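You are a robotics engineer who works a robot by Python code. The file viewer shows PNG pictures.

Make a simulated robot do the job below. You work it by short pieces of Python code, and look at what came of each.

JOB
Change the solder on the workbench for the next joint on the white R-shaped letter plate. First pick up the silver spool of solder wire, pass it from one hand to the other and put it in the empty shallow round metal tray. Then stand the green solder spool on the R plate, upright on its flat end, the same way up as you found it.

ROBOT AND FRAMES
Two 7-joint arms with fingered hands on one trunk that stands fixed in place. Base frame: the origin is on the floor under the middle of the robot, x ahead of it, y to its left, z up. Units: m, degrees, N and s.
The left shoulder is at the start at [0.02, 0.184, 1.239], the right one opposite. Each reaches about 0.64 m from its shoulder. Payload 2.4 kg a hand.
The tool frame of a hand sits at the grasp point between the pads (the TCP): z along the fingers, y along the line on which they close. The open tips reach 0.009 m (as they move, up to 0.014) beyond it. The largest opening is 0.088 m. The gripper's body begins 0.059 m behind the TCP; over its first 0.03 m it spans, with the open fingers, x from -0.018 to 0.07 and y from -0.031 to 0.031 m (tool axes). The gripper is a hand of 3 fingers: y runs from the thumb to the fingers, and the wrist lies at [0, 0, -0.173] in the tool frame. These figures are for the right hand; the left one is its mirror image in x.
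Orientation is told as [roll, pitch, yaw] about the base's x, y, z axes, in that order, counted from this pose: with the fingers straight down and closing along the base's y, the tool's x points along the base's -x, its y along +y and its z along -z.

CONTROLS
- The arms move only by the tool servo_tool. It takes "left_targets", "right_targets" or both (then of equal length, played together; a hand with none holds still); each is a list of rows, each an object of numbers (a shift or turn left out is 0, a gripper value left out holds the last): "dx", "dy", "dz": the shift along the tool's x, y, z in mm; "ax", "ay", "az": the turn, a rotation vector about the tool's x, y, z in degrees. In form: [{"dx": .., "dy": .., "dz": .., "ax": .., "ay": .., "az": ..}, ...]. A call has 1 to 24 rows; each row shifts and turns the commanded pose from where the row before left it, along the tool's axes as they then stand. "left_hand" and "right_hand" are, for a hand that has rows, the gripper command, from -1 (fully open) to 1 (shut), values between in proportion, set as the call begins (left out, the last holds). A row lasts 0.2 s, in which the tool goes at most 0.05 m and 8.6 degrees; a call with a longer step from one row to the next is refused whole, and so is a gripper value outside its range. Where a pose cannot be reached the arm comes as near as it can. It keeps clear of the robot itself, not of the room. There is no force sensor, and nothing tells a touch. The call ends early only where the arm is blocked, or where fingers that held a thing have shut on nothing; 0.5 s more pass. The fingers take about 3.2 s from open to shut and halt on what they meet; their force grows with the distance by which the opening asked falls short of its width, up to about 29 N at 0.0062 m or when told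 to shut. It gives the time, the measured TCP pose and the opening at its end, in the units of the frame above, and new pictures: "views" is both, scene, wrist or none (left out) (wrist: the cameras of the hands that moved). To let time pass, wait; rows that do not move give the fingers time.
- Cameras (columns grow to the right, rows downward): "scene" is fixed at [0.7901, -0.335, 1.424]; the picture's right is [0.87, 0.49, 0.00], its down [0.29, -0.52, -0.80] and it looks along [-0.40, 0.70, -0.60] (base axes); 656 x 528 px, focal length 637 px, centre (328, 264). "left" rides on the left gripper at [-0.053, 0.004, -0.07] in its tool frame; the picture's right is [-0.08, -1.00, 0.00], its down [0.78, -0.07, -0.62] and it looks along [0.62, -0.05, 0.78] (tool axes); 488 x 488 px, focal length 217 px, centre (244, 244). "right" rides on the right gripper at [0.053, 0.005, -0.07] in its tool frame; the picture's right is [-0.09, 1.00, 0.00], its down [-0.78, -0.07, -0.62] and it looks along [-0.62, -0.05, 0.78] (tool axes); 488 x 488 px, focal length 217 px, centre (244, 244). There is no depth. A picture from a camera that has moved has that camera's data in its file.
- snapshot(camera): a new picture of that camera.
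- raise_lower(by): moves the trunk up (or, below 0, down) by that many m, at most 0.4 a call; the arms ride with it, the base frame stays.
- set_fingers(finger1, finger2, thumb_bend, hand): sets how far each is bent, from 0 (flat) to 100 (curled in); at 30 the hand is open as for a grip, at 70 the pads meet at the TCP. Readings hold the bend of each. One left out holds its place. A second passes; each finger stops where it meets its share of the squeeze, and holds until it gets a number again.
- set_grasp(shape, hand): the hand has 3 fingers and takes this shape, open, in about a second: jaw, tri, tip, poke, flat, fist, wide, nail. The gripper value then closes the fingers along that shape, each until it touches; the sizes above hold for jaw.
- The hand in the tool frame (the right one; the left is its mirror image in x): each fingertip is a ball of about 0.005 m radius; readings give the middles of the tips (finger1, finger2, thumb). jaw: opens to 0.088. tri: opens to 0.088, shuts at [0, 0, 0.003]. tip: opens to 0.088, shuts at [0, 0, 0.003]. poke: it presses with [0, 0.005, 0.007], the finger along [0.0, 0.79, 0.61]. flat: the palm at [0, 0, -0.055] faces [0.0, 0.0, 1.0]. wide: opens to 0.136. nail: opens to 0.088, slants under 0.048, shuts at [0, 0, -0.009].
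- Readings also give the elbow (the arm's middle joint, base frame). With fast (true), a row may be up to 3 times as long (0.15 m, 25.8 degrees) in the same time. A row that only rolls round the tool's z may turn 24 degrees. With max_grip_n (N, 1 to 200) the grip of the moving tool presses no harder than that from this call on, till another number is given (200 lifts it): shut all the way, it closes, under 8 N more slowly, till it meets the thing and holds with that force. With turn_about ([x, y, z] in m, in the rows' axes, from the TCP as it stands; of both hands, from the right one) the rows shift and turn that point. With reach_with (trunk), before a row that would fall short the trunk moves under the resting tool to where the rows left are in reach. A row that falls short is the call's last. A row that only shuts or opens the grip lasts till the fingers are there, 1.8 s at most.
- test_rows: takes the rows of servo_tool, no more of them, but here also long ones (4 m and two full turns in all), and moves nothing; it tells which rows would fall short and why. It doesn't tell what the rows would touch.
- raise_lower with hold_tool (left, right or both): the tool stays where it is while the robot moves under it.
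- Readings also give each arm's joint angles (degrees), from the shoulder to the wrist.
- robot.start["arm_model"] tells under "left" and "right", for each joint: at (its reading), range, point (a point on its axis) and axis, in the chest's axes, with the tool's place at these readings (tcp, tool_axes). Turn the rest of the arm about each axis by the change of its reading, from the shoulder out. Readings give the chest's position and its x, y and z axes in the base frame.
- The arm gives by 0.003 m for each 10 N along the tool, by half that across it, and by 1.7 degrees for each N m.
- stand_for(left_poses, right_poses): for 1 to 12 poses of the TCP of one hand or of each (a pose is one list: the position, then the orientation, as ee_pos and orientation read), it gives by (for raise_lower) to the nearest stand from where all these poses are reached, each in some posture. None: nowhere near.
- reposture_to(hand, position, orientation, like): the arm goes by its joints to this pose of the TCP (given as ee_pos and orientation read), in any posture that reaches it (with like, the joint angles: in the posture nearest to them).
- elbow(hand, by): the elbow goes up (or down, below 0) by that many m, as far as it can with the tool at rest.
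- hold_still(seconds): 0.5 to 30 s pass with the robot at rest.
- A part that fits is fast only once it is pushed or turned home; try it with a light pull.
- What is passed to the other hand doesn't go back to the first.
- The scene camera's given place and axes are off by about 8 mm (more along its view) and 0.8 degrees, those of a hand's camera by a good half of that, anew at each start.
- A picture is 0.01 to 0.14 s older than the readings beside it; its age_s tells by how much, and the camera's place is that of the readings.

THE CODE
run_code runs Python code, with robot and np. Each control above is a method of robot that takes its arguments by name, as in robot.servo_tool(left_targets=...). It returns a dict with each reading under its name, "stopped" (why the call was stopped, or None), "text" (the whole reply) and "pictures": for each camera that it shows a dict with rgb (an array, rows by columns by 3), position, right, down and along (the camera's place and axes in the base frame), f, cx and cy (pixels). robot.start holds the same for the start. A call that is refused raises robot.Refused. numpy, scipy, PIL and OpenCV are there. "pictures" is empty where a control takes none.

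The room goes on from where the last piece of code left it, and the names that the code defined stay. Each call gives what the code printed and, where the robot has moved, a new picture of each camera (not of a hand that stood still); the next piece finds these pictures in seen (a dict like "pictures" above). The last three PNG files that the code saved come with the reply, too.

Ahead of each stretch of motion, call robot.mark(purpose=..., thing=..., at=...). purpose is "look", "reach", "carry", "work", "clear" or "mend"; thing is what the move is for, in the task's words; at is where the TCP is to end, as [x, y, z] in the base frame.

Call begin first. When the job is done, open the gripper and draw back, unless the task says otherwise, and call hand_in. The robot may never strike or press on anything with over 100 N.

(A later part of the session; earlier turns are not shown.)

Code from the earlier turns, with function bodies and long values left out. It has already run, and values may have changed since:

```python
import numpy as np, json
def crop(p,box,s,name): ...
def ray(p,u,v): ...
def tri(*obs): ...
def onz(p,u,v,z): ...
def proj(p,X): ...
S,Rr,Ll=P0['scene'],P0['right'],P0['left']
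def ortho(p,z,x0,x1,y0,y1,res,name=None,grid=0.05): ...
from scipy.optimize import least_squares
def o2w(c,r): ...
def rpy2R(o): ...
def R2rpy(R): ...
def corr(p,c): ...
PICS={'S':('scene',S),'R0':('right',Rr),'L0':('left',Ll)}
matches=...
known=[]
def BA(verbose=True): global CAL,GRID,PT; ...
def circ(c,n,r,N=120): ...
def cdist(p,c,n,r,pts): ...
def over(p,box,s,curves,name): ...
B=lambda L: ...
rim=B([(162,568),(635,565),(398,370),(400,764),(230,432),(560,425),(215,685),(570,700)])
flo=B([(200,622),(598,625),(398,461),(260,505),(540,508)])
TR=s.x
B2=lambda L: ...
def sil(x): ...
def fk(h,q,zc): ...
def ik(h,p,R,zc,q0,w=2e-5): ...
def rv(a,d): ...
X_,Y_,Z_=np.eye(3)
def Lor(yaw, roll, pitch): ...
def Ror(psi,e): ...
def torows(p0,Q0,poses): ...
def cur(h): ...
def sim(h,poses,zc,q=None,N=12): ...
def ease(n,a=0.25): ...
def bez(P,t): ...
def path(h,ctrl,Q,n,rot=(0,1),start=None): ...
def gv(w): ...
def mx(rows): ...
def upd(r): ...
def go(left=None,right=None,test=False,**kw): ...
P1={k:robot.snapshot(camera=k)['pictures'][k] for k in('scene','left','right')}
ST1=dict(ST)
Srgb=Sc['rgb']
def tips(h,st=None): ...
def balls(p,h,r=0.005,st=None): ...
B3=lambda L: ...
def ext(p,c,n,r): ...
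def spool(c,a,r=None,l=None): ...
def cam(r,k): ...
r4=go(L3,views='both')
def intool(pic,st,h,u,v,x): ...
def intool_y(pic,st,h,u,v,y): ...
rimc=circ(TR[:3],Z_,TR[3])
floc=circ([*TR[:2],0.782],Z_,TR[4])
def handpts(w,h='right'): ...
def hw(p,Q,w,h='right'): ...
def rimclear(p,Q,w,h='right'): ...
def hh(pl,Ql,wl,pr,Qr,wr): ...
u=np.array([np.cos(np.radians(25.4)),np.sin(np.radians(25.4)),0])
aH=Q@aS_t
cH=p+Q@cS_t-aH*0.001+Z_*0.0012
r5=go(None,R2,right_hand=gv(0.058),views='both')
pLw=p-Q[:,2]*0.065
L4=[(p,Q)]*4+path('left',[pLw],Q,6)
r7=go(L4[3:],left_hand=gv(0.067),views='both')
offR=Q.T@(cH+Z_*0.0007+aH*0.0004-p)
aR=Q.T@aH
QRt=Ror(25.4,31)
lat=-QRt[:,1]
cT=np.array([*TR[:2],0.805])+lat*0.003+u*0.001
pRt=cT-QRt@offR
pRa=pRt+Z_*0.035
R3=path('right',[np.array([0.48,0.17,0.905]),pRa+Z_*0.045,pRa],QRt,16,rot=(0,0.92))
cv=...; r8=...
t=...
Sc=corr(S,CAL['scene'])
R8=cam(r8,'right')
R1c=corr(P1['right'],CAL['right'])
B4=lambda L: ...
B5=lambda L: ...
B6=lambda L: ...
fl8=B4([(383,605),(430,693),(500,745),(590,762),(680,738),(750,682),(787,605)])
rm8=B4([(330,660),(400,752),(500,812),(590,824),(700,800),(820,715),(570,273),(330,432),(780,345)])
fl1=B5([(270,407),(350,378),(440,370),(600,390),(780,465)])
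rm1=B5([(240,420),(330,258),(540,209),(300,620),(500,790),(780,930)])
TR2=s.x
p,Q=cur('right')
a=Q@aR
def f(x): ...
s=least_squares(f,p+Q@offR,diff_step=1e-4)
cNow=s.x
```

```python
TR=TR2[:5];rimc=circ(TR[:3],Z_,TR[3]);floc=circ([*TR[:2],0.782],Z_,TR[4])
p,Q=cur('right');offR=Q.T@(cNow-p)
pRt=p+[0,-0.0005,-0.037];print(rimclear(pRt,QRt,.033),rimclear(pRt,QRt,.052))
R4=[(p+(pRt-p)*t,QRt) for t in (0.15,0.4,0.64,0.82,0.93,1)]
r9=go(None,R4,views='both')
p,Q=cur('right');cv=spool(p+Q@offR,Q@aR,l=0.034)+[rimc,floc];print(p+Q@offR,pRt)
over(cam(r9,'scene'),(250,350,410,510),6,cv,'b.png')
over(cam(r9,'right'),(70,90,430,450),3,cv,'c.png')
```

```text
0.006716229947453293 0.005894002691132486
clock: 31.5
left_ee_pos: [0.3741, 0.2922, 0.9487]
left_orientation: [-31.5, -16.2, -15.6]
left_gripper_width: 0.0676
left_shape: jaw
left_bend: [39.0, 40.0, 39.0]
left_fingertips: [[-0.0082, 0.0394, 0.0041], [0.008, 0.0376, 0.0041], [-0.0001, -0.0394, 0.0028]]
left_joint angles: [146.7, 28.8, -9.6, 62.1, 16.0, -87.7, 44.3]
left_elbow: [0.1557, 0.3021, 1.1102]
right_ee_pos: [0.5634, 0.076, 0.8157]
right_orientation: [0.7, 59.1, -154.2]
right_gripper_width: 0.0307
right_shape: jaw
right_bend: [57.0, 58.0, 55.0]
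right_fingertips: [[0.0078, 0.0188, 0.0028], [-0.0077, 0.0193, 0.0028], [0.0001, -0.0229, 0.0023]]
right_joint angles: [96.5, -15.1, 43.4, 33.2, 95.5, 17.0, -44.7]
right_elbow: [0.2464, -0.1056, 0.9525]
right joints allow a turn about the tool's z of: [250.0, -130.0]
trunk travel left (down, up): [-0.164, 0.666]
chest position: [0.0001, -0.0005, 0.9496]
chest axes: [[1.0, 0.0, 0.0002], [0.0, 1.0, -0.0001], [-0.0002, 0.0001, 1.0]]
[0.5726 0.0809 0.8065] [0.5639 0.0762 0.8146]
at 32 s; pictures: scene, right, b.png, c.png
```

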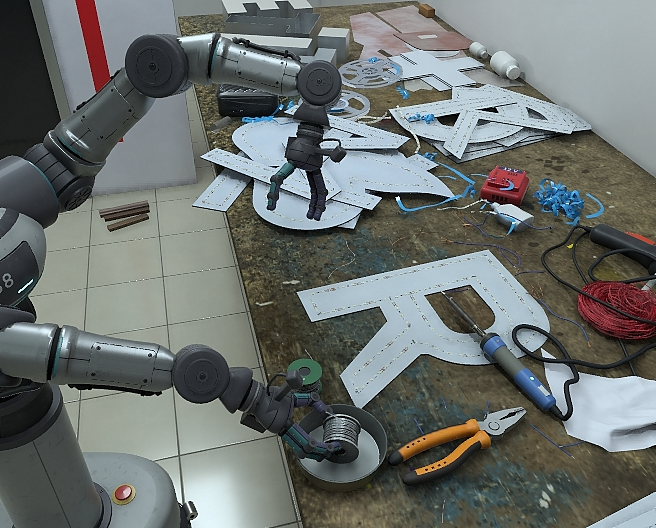

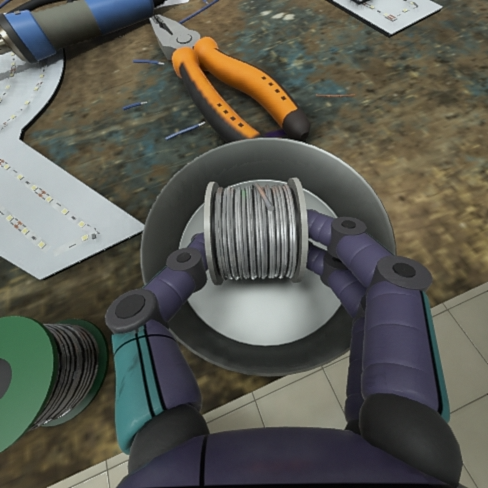

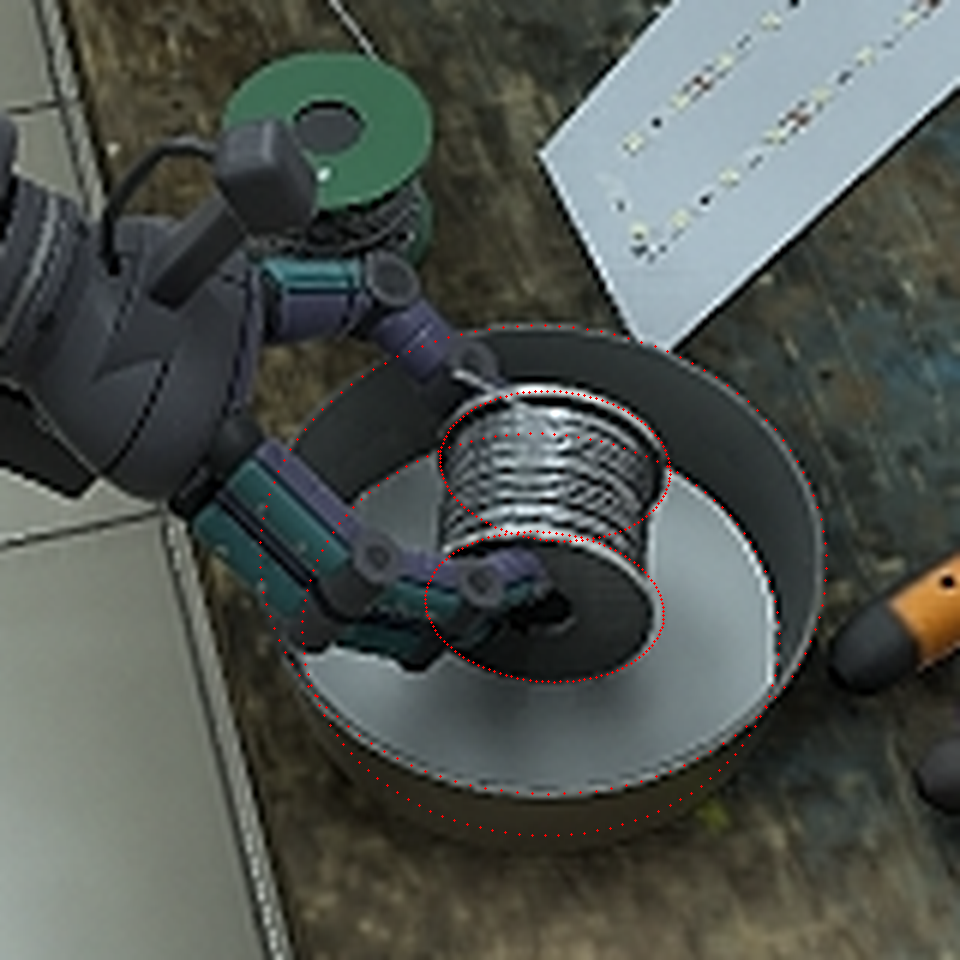

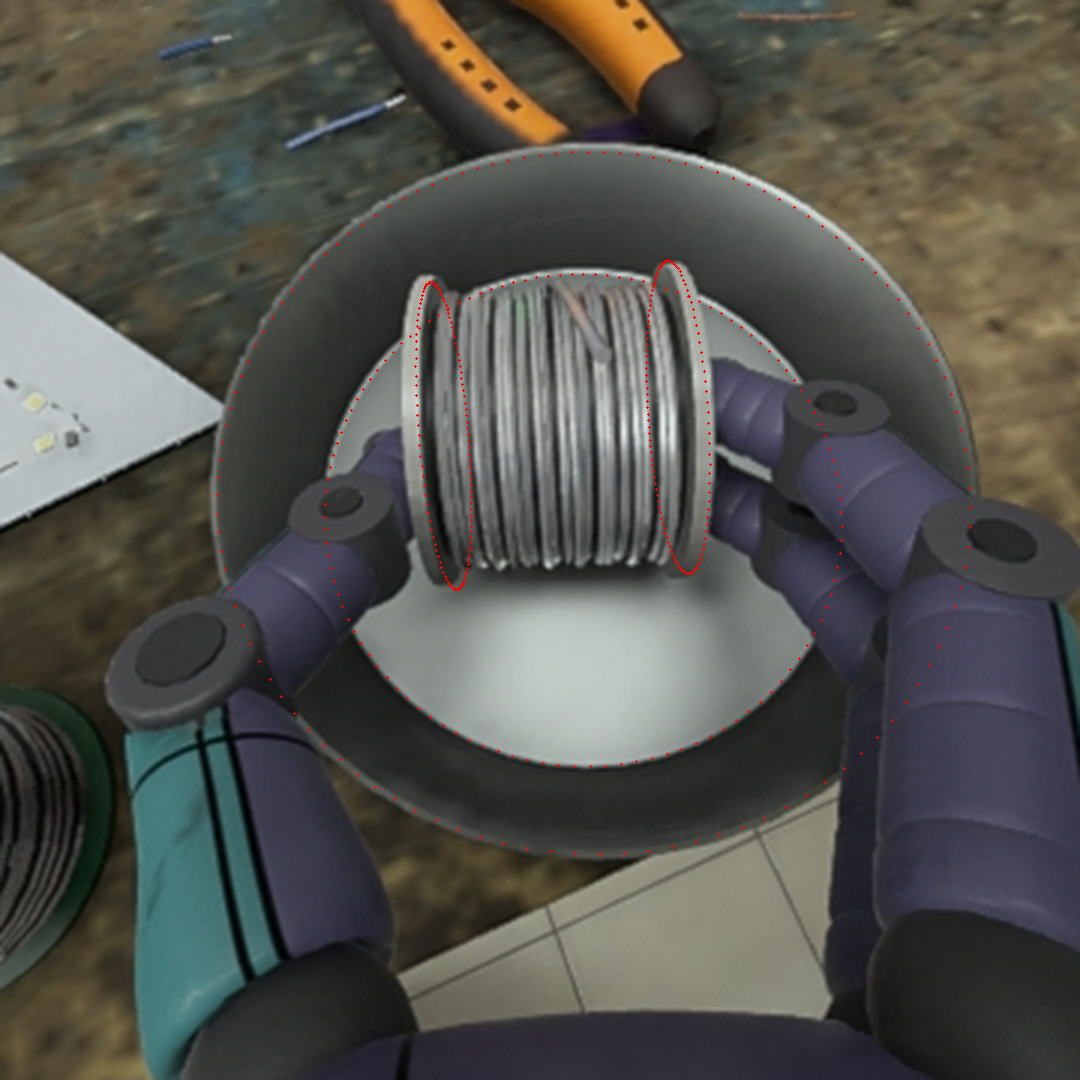

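```python
p,Q=cur('right');pRe=np.array([0.425,-0.035,0.905]);QRe=Ror(30,28)
R5=[(p,Q)]*4+path('right',[p-Q[:,2]*0.04+Z_*0.02,p-Q[:,2]*0.09+Z_*0.025,pRe],QRe,11,rot=(0.3,1))
print([round(rimclear(a,b,.052),4) for a,b in R5]);go(None,R5,test=True)
robot.mark(purpose='clear',thing='silver spool of solder wire',at=[float(v) for v in pRe])
r10=go(None,R5,right_hand=gv(0.051),views='both')
cG=PT['green'].copy()
gc=[circ(cG,Z_,.023),circ([*cG[:2],0.780],Z_,.023)]
over(cam(r10,'scene'),(250,340,410,500),6,gc+[rimc],'b.png')
over(cam(r10,'right'),(20,20,380,300),3,gc+[rimc],'c.png')
over(cam(r9,'right'),(0,290,160,470),5,gc,'a.png')
```

```text
[np.float64(0.0065), np.float64(0.0065), np.float64(0.0065), np.float64(0.0065), np.float64(0.0065), np.float64(0.0121), np.float64(0.024), np.float64(0.0395), np.float64(0.0583), np.float64(0.0785), np.float64(0.0984), np.float64(0.1179), np.float64(0.1359), np.float64(0.147), np.float64(0.1525)]
{'right_targets': (np.float64(24.310582839578323), np.float64(0.9542358199103615))} every row is in reach
right fingertips at the last pose, as now bent (base frame): [[0.441, -0.049, 0.909], [0.434, -0.053, 0.895], [0.416, -0.016, 0.903]]
clock: 36.1
left_ee_pos: [0.3746, 0.2922, 0.9484]
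left_orientation: [-31.5, -16.2, -15.6]
left_gripper_width: 0.0676
left_shape: jaw
left_bend: [39.0, 40.0, 39.0]
left_fingertips: [[-0.0082, 0.0394, 0.0041], [0.008, 0.0376, 0.0041], [-0.0001, -0.0394, 0.0028]]
left_joint angles: [146.7, 28.9, -9.6, 62.2, 16.0, -87.5, 44.3]
left_elbow: [0.1576, 0.3029, 1.1106]
right_ee_pos: [0.4258, -0.034, 0.9041]
right_orientation: [-0.2, 61.7, -150.0]
right_gripper_width: 0.0498
right_shape: jaw
right_bend: [47.0, 47.0, 48.0]
right_fingertips: [[0.0082, 0.0298, 0.0028], [-0.0077, 0.0309, 0.0043], [0.0001, -0.0321, 0.0016]]
right_joint angles: [133.2, 28.1, 46.3, 116.8, 33.4, 30.7, 13.7]
right_elbow: [0.1914, -0.2783, 1.09]
right joints allow a turn about the tool's z of: [230.0, -300.0]
trunk travel left (down, up): [-0.164, 0.666]
chest position: [0.0007, -0.0001, 0.9508]
chest axes: [[1.0, 0.0, -0.0003], [0.0, 1.0, -0.0001], [0.0003, 0.0001, 1.0]]
at 36 s; pictures: scene, right, b.png, c.png, a.png
```

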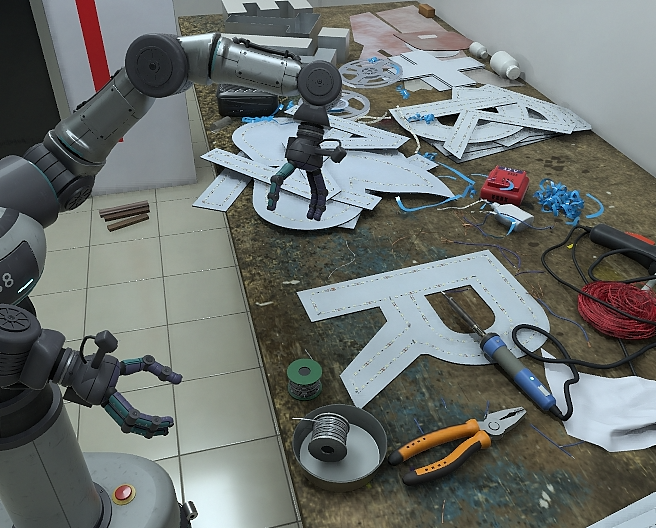

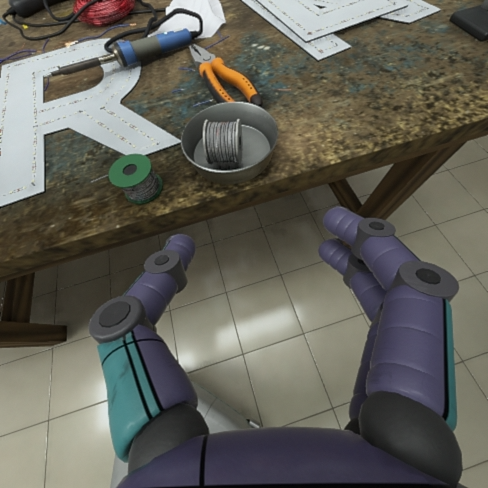

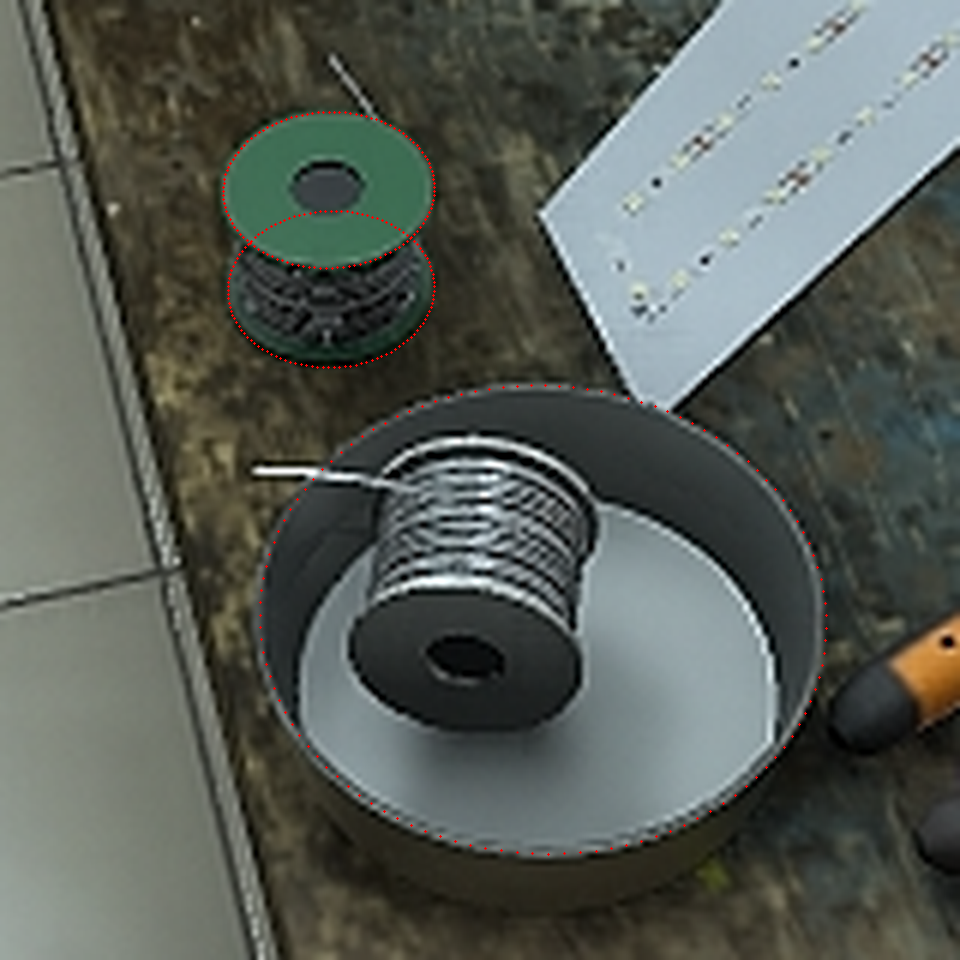

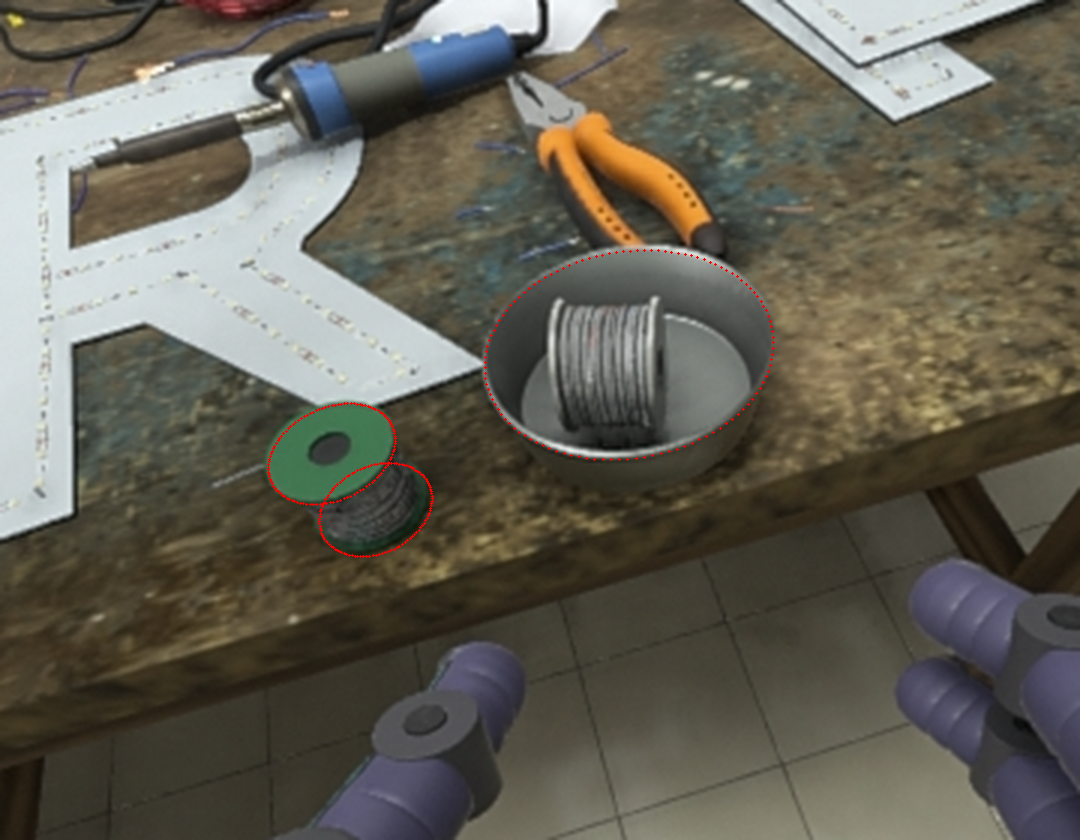

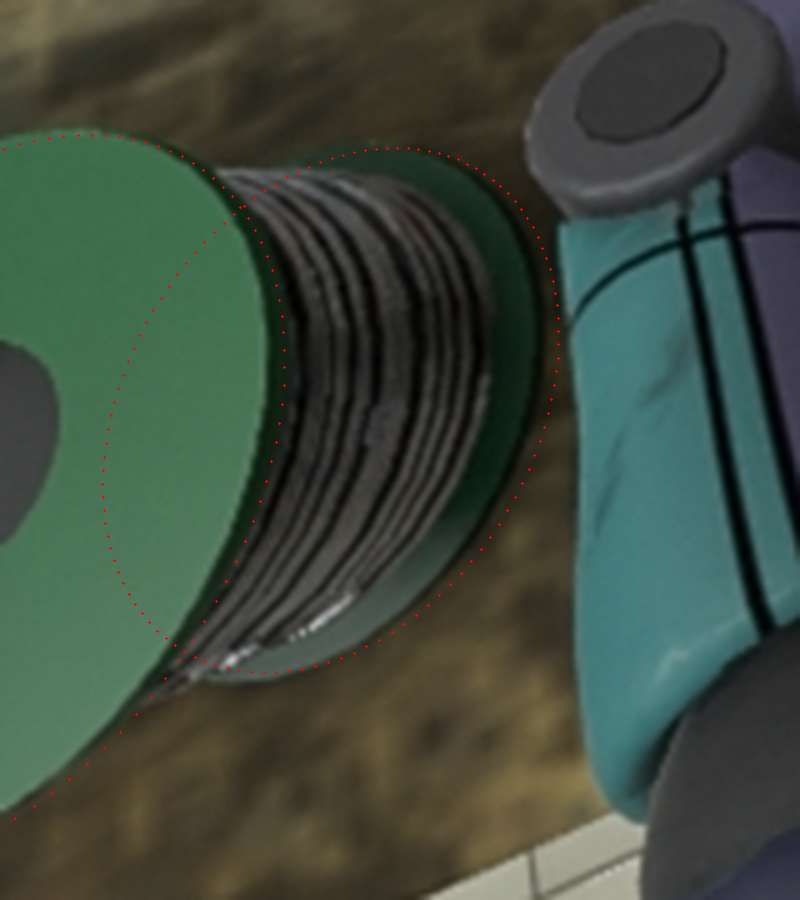

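```python
S10,R10,L7=cam(r10,'scene'),cam(r10,'right'),cam(r7,'left')
gt_,e=tri((S10,250+331/6,340+57/6),(R10,20+212/3,20+485/3),(cam(r4,'left'),217,56));print('tail tip',gt_,e)
print('tail base',onz(S10,250+376/6,340+118/6,gt_[2]),onz(R10,20+265/3,20+467/3,gt_[2]),onz(cam(r4,'left'),219,10,gt_[2]))
print('green',tri((S10,304.5,371.3),(R10,20+329/3,20+449/3),(R8,71,368.3),(L7,262.5,7)))
im=ortho(S10,0.783,0.33,0.66,0.05,0.52,0.0005,'a.png')
im=ortho(S10,gt_[2],0.40,0.56,0.07,0.25,0.0002,'b.png',grid=0.02)
d=PT['Rtop']-PT['stem1'];d[2]=0;d/=np.linalg.norm(d);nrm=np.array([d[1],-d[0],0]);print(d,(PT['stem2']-PT['stem1'])@nrm)
sn=robot.snapshot(camera='scene');crop(sn['pictures']['scene'],(250,340,410,500),6,'c.png')
```

```text
tail tip [0.453  0.1921 0.8008] [0.0007, 0.0009, 0.0007]
tail base [0.4725 0.1798 0.8008] [0.4691 0.1799 0.8008] [0.474  0.1817 0.8008]
green (array([0.4804, 0.1477, 0.8122]), [0.0008, 0.0008, 0.0003, 0.0005])
[0.6411 0.7675 0.    ] 0.07427977223310317
at 36 s; pictures: a.png, b.png, c.png
```

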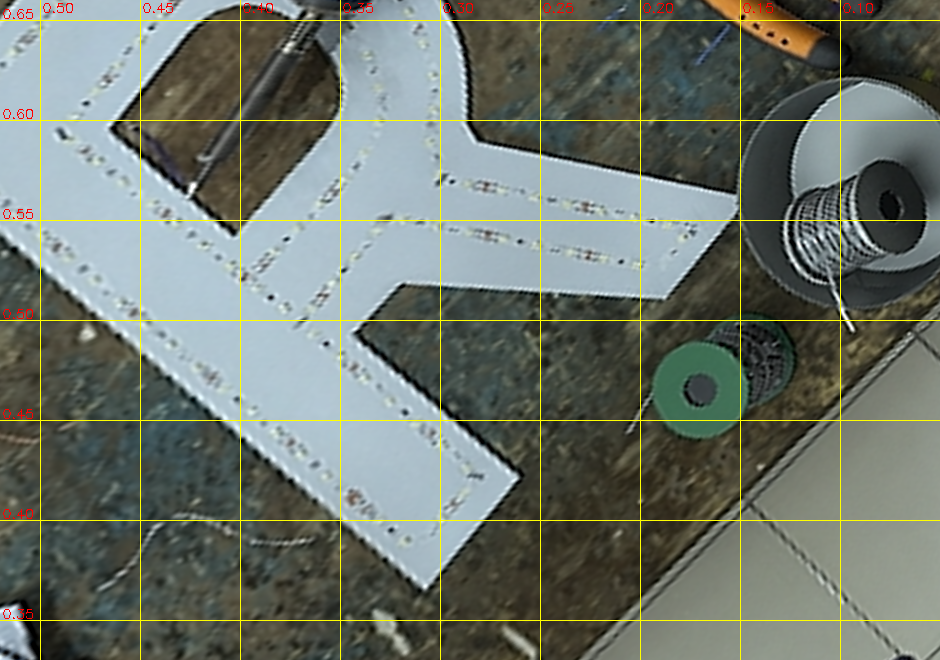

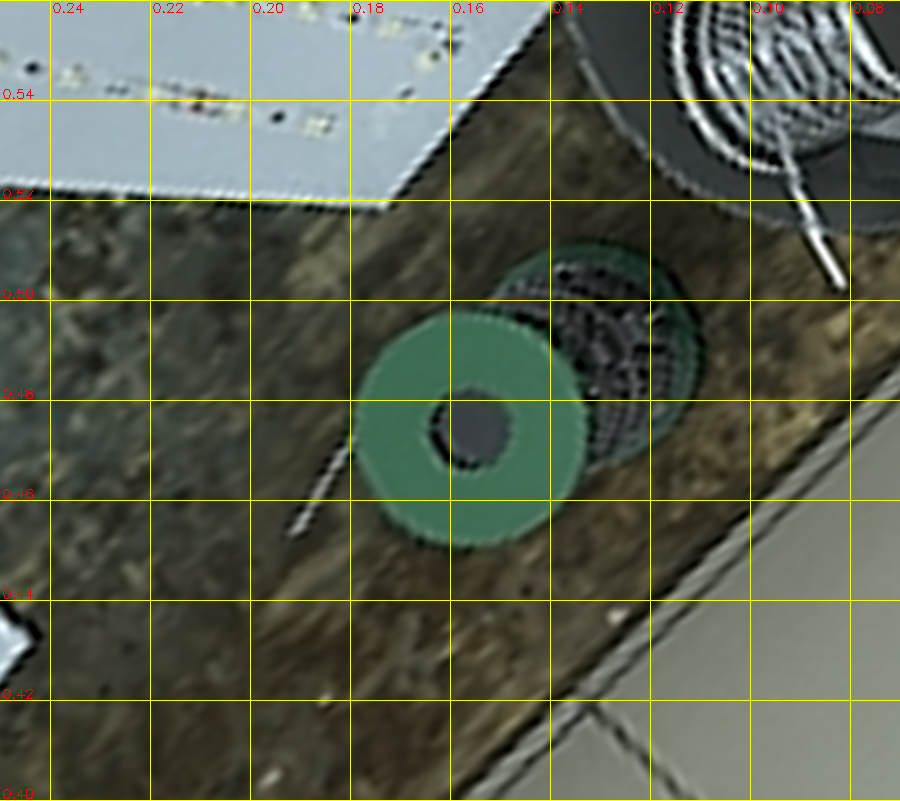

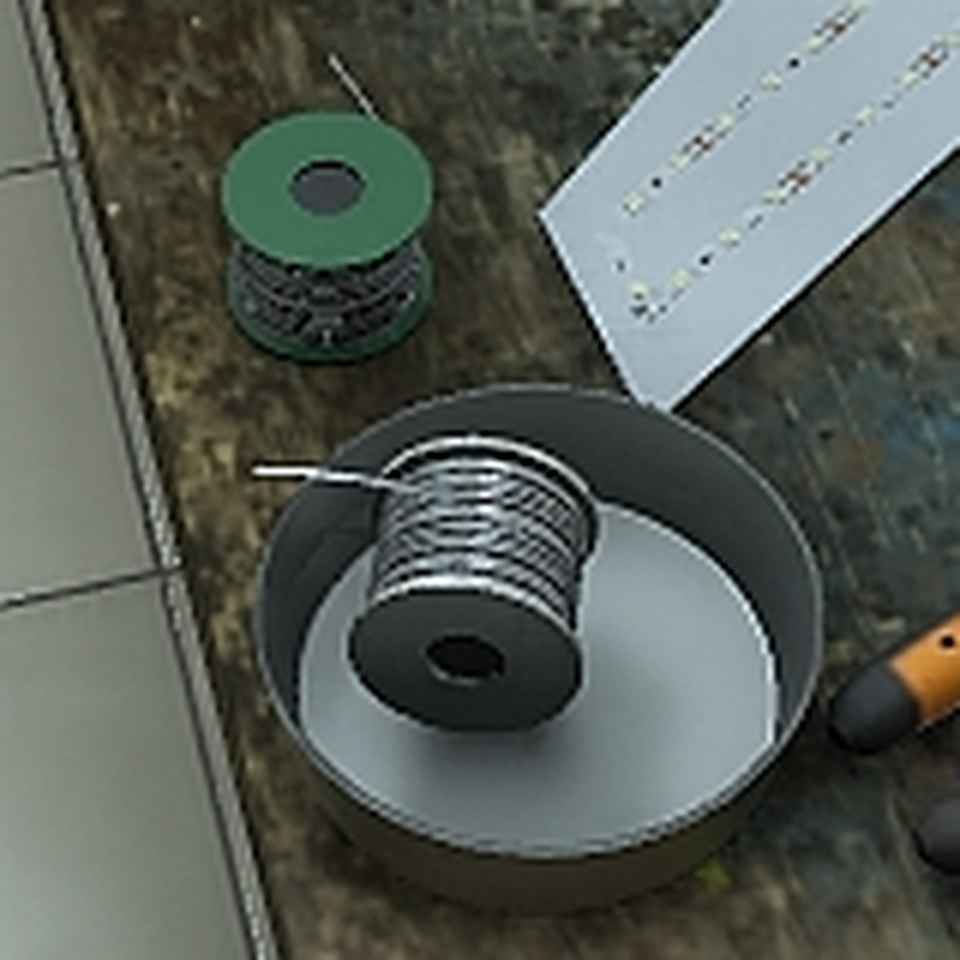

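```python
cG=np.array([0.4803,0.1478,0.796])
QLg=Lor(-50,0,12);pLg=cG-QLg@np.array([0,-0.0015,0.0028])
p,Q=cur('left');pLga=pLg+Z_*0.045
L5=path('left',[np.array([0.43,0.215,0.93]),pLga+Z_*0.05,pLga],QLg,15,rot=(0,0.9))
print([round(float(np.linalg.norm(a-.173*b[:,2]-[.0207,.184,.9506])),3) for a,b in L5],min(hh(a,b,.067,*cur('right'),.05) for a,b in L5),rimclear(pLg,QLg,.067,'left'))
cR=PT['stem1']+d*0.085+nrm*0.0372;cR[2]=0.783+0.016;QLr=Lor(-25,0,12);pLr=cR-QLr@np.array([0,-0.0015,0.0028]);print(cR)
t=robot.test_rows(left_targets=torows(p,Q,L5+[(pLg,QLg),(pLga,QLg),(pLr+Z_*.04,QLr),(pLr,QLr),(pLr+Z_*.06,QLr)]))['text'];print(t)
if t.startswith('every'):
    robot.mark(purpose='reach',thing='green solder spool',at=[float(v) for v in pLg])
    r11=go(L5,views='both')
    gc=spool(cG,Z_,.023,.032)
    over(cam(r11,'left'),(100,80,400,330),4,gc+balls(cam(r11,'left'),'left'),'a.png')
```

```text
[0.42, 0.42, 0.42, 0.421, 0.423, 0.425, 0.428, 0.431, 0.435, 0.438, 0.441, 0.442, 0.443, 0.442, 0.442] 0.1251068527106387 0.04356507773740474
[0.4481 0.3496 0.799 ]
every row is in reach
left fingertips at the last pose, as now bent (base frame): [[0.473, 0.384, 0.859], [0.458, 0.39, 0.856], [0.432, 0.316, 0.858]]
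clock: 39.6
left_ee_pos: [0.4819, 0.1502, 0.8425]
left_orientation: [0.1, -12.2, -50.0]
left_gripper_width: 0.0676
left_shape: jaw
left_bend: [39.0, 40.0, 39.0]
left_fingertips: [[-0.0082, 0.0394, 0.0041], [0.008, 0.0376, 0.0041], [-0.0001, -0.0394, 0.0028]]
left_joint angles: [121.0, -0.5, 0.7, 48.1, 9.7, -65.0, 37.4]
left_elbow: [0.236, 0.1812, 1.0557]
right_ee_pos: [0.4261, -0.0341, 0.9036]
right_orientation: [-0.3, 61.7, -150.0]
right_gripper_width: 0.0498
right_shape: jaw
right_bend: [47.0, 47.0, 48.0]
right_fingertips: [[0.0082, 0.0298, 0.0028], [-0.0077, 0.0309, 0.0043], [0.0001, -0.0321, 0.0016]]
right_joint angles: [133.1, 28.1, 46.3, 116.7, 33.3, 30.7, 13.7]
right_elbow: [0.1914, -0.2783, 1.09]
left joints allow a turn about the tool's z of: [230.0, -150.0]
trunk travel left (down, up): [-0.164, 0.666]
chest position: [0.0007, -0.0002, 0.9508]
chest axes: [[1.0, 0.0, -0.0003], [0.0, 1.0, 0.0], [0.0003, 0.0, 1.0]]
at 40 s; pictures: scene, left, a.png
```

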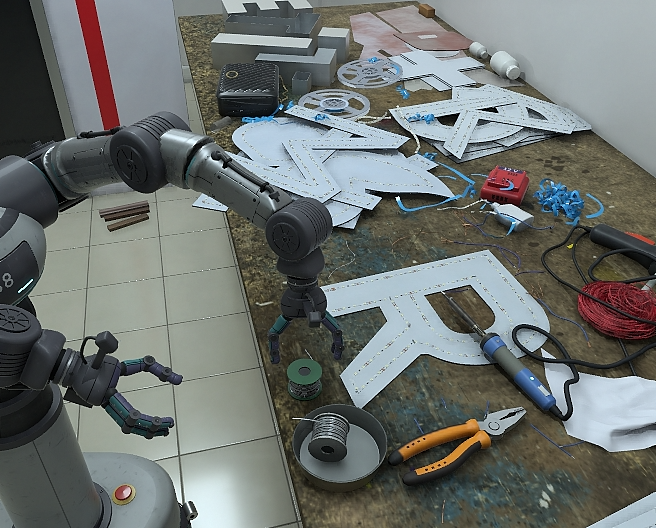

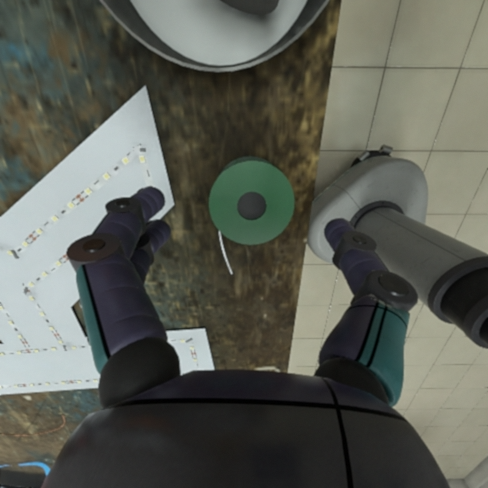

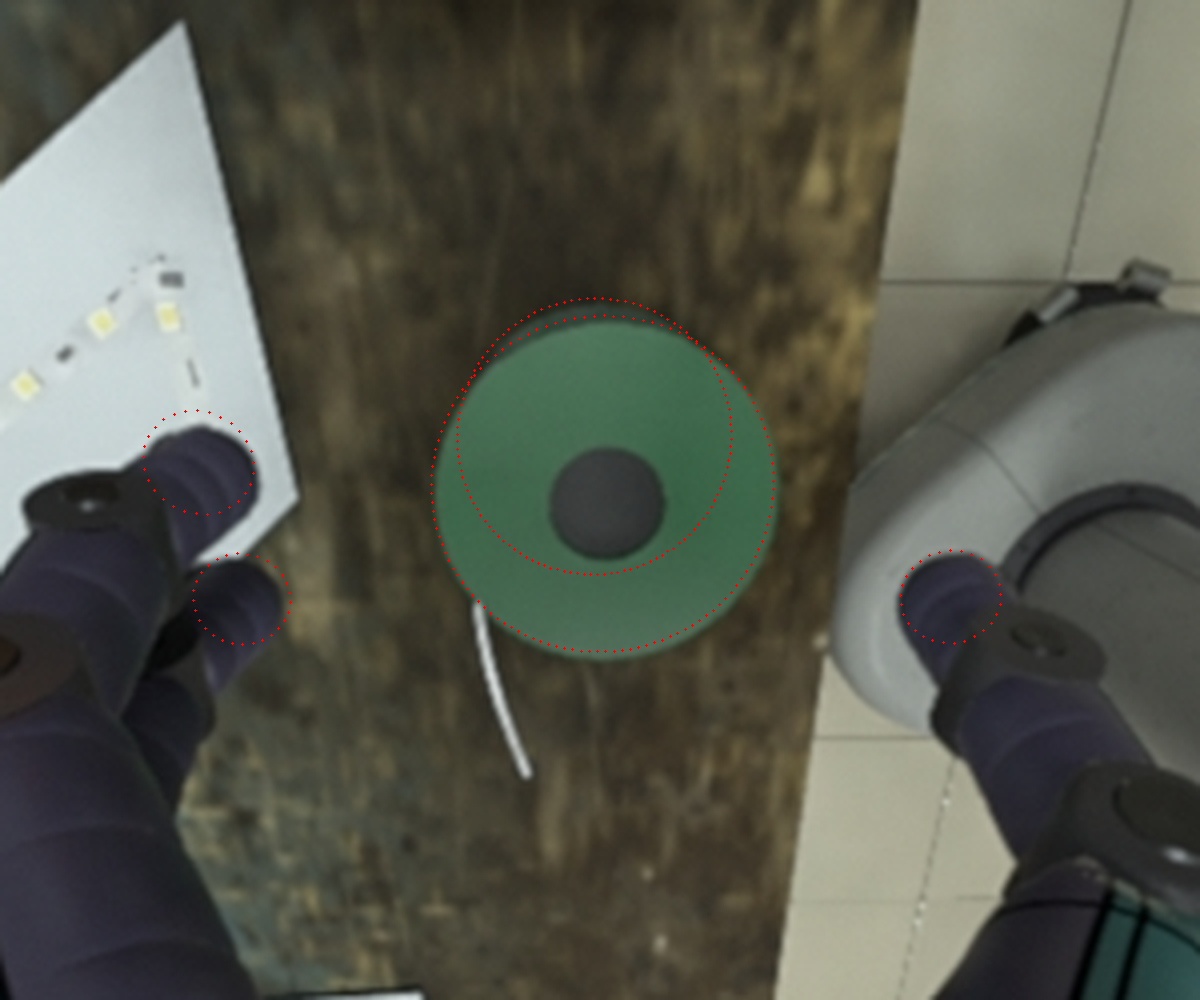

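```python
r12=go(path('left',[pLg],QLg,5),views='both')
if r12['stopped'] is None and np.linalg.norm(cur('left')[0]-pLg)<0.003:
    r13=upd(robot.servo_tool(left_targets=[{}],left_hand=1,max_grip_n=14,views='both'))
    r13['pictures']['right']=robot.snapshot(camera='right')['pictures']['right']
    over(cam(r13,'left'),(100,100,400,350),4,gc,'a.png')
    over(cam(r13,'scene'),(255,320,365,420),9,gc,'b.png')
    over(cam(r13,'right'),(60,100,200,230),7,gc,'c.png')
```

```text
clock: 41.0
left_ee_pos: [0.4803, 0.1499, 0.7984]
left_orientation: [0.2, -11.6, -50.1]
left_gripper_width: 0.0676
left_shape: jaw
left_bend: [39.0, 40.0, 39.0]
left_fingertips: [[-0.0082, 0.0394, 0.0041], [0.008, 0.0376, 0.0041], [-0.0001, -0.0394, 0.0028]]
left_joint angles: [117.0, -0.8, 0.9, 51.3, 9.7, -58.1, 36.5]
left_elbow: [0.2465, 0.1808, 1.0328]
right_ee_pos: [0.4261, -0.0341, 0.9036]
right_orientation: [-0.3, 61.7, -150.0]
right_gripper_width: 0.0498
right_shape: jaw
right_bend: [47.0, 47.0, 48.0]
right_fingertips: [[0.0082, 0.0298, 0.0028], [-0.0077, 0.0309, 0.0043], [0.0001, -0.0321, 0.0016]]
right_joint angles: [133.1, 28.1, 46.3, 116.7, 33.3, 30.7, 13.7]
right_elbow: [0.1914, -0.2783, 1.09]
left joints allow a turn about the tool's z of: [230.0, -150.0]
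trunk travel left (down, up): [-0.164, 0.666]
chest position: [0.0007, -0.0002, 0.9508]
chest axes: [[1.0, 0.0, -0.0003], [0.0, 1.0, 0.0], [0.0003, 0.0, 1.0]]
clock: 43.4
left_ee_pos: [0.4809, 0.1498, 0.7983]
left_orientation: [0.2, -11.6, -50.1]
left_gripper_width: 0.0326
left_shape: jaw
left_bend: [57.0, 57.0, 52.0]
left_fingertips: [[-0.0081, 0.0186, 0.0036], [0.0081, 0.0194, 0.0037], [-0.0002, -0.0245, 0.002]]
left_joint angles: [116.8, -0.8, 0.8, 51.1, 9.7, -58.0, 36.5]
left_elbow: [0.2443, 0.1782, 1.0378]
right_ee_pos: [0.4262, -0.0341, 0.9036]
right_orientation: [-0.3, 61.6, -150.0]
right_gripper_width: 0.0498
right_shape: jaw
right_bend: [47.0, 47.0, 48.0]
right_fingertips: [[0.0082, 0.0298, 0.0028], [-0.0077, 0.0309, 0.0043], [0.0001, -0.0321, 0.0016]]
right_joint angles: [133.1, 28.1, 46.3, 116.7, 33.4, 30.7, 13.7]
right_elbow: [0.1914, -0.2783, 1.09]
left joints allow a turn about the tool's z of: [230.0, -150.0]
trunk travel left (down, up): [-0.164, 0.666]
chest position: [0.0008, -0.0002, 0.9508]
chest axes: [[1.0, 0.0, -0.0004], [0.0, 1.0, 0.0], [0.0004, 0.0, 1.0]]
at 43 s; pictures: scene, left, a.png, b.png, c.png
```

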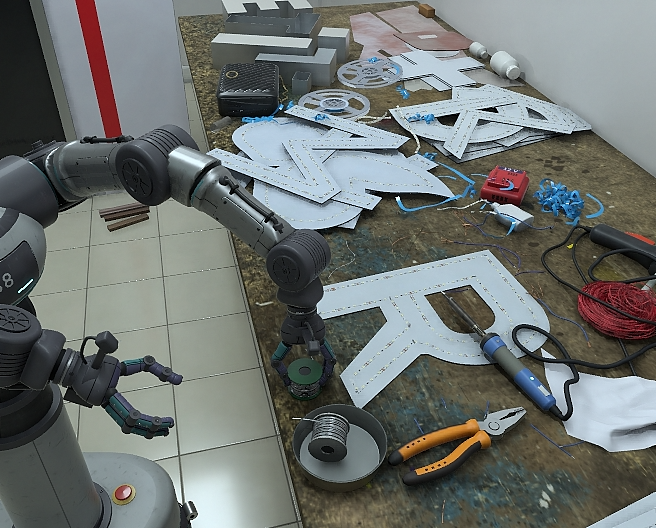

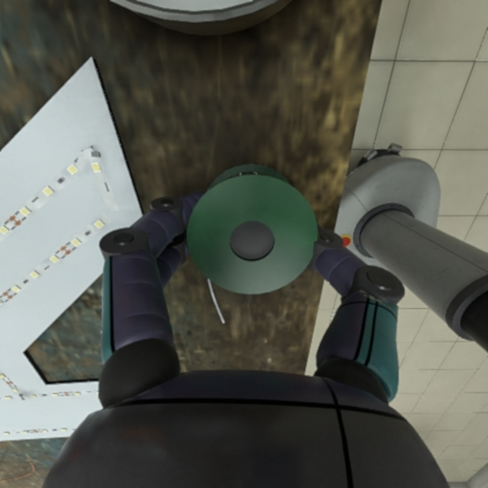

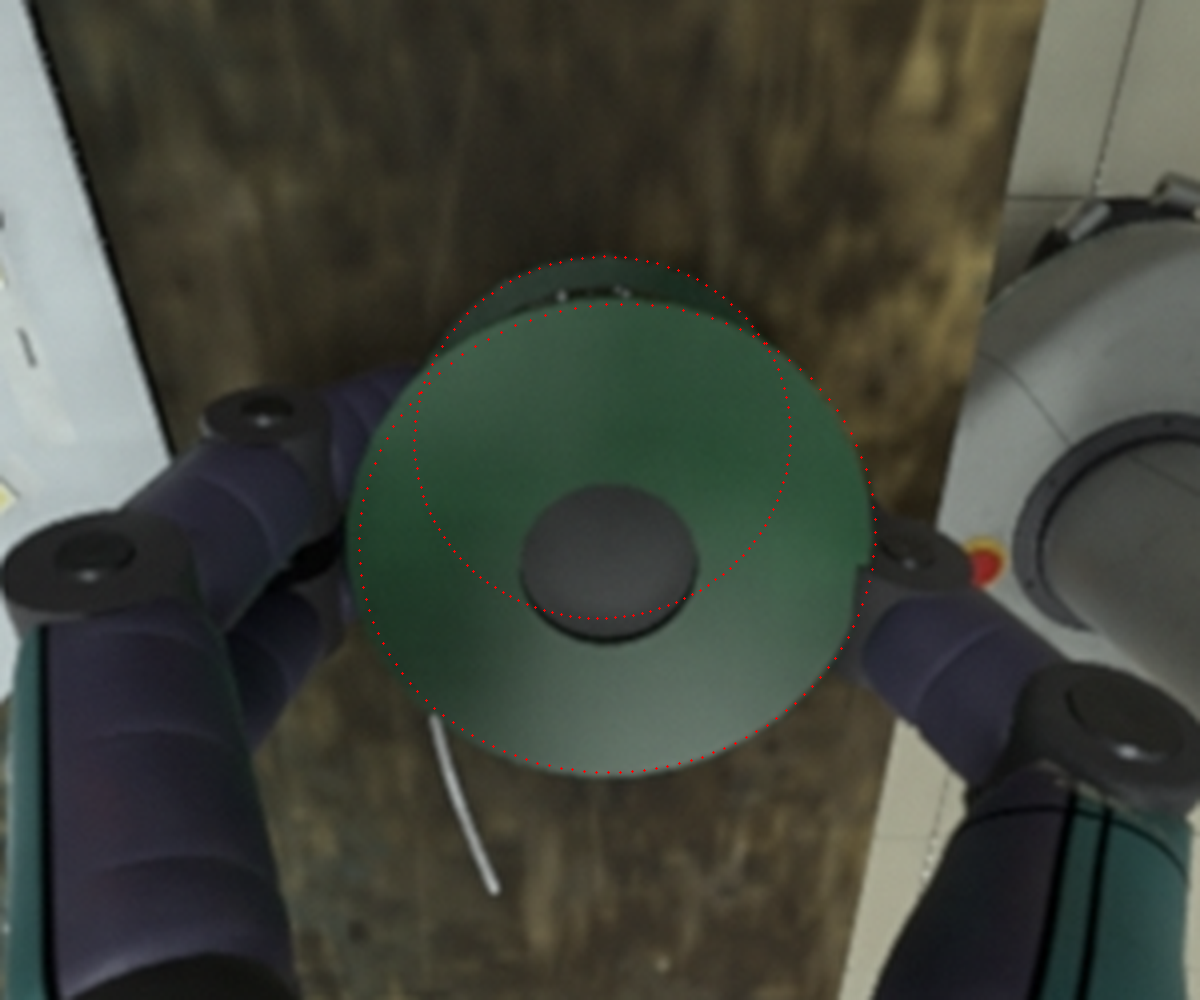

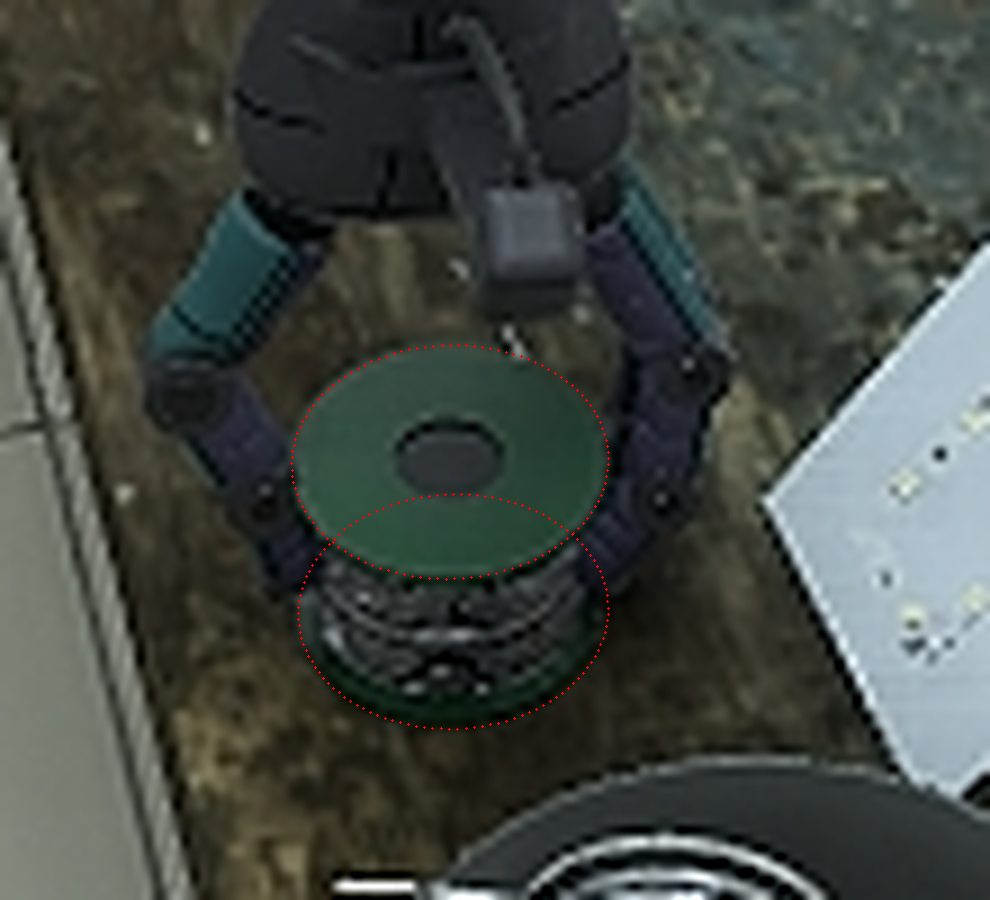

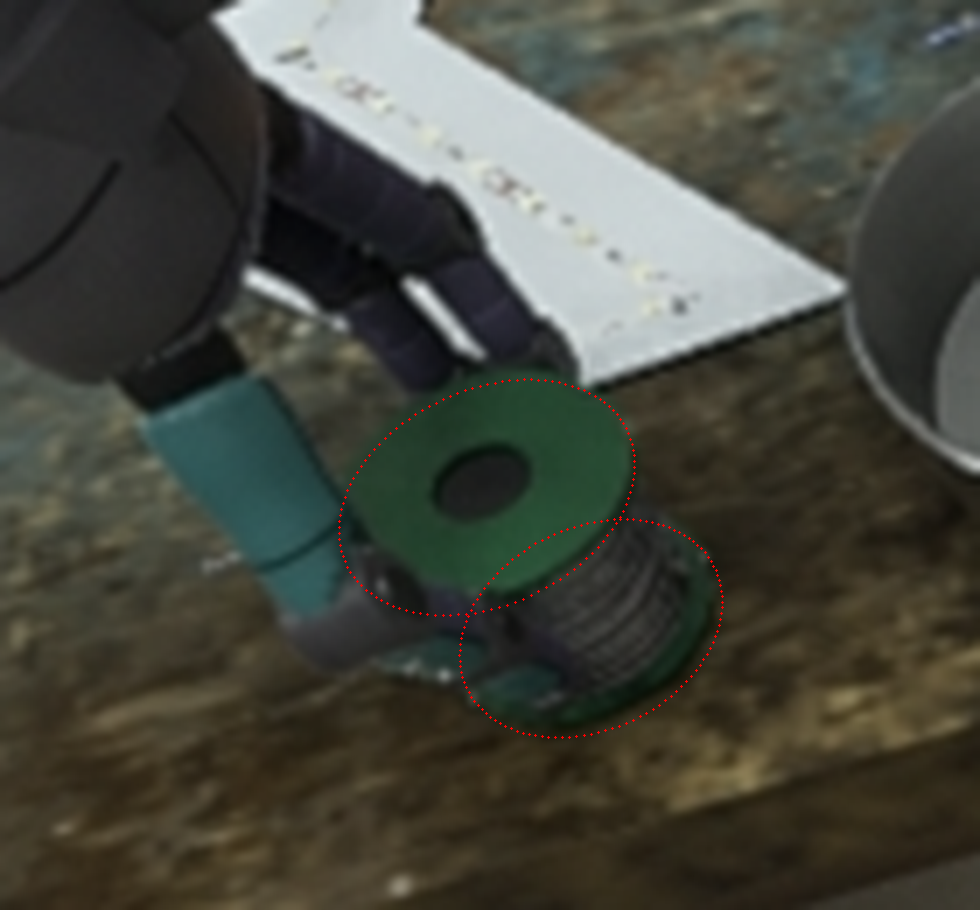

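```python
p,Q=cur('left');pG0,QG0=p.copy(),Q.copy();offG=Q.T@(cG-p);aG=Q.T@Z_
QLr=rv(Z_,25)@Q;pLr=cR-QLr@offG;pLra=pLr+Z_*0.018
L6=path('left',[p+Z_*0.07,pLra+Z_*0.05,pLra],QLr,14,rot=(0.12,0.92))
t=robot.test_rows(left_targets=torows(p,Q,L6+[(pLr,QLr)]))['text'];print(t,[np.round(a,3) for a,b in L6[:4]])
if t.startswith('every'):
    robot.mark(purpose='carry',thing='green solder spool',at=[float(v) for v in pLr])
    r14=go(L6,views='both')
    p,Q=cur('left');gc=spool(p+Q@offG,Q@aG,.023,.032)
    c0=np.array([*cR[:2],.783]);ed=[np.linspace(c0+s_*nrm*.0372-d*.08,c0+s_*nrm*.0372+d*.08,60) for s_ in(-1,1)]
    over(cam(r14,'left'),(100,100,400,350),4,gc+ed,'a.png')
    over(cam(r14,'scene'),(285,230,405,330),9,gc+ed,'b.png')
```

```text
every row is in reach
left fingertips at the last pose, as now bent (base frame): [[0.463, 0.365, 0.799], [0.449, 0.373, 0.796], [0.438, 0.33, 0.8]] [array([0.481, 0.15 , 0.804]), array([0.48 , 0.153, 0.813]), array([0.479, 0.163, 0.826]), array([0.476, 0.181, 0.838])]
clock: 46.7
left_ee_pos: [0.4482, 0.3504, 0.8203]
left_orientation: [0.3, -11.8, -25.0]
left_gripper_width: 0.0326
left_shape: jaw
left_bend: [59.0, 57.0, 52.0]
left_fingertips: [[-0.0083, 0.0181, 0.0028], [0.0081, 0.0194, 0.0037], [-0.0002, -0.0245, 0.002]]
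left_joint angles: [122.7, 21.9, -11.5, 52.2, 8.2, -60.3, 36.7]
left_elbow: [0.2211, 0.277, 1.0467]
right_ee_pos: [0.4262, -0.034, 0.9036]
right_orientation: [-0.3, 61.6, -150.0]
right_gripper_width: 0.0498
right_shape: jaw
right_bend: [47.0, 47.0, 48.0]
right_fingertips: [[0.0082, 0.0298, 0.0028], [-0.0077, 0.0309, 0.0043], [0.0001, -0.0321, 0.0016]]
right_joint angles: [133.1, 28.1, 46.3, 116.7, 33.3, 30.7, 13.7]
right_elbow: [0.1914, -0.2783, 1.09]
left joints allow a turn about the tool's z of: [230.0, -150.0]
trunk travel left (down, up): [-0.164, 0.666]
chest position: [0.0008, -0.0001, 0.9508]
chest axes: [[1.0, 0.0, -0.0004], [0.0, 1.0, -0.0001], [0.0004, 0.0001, 1.0]]
at 47 s; pictures: scene, left, a.png, b.png
```

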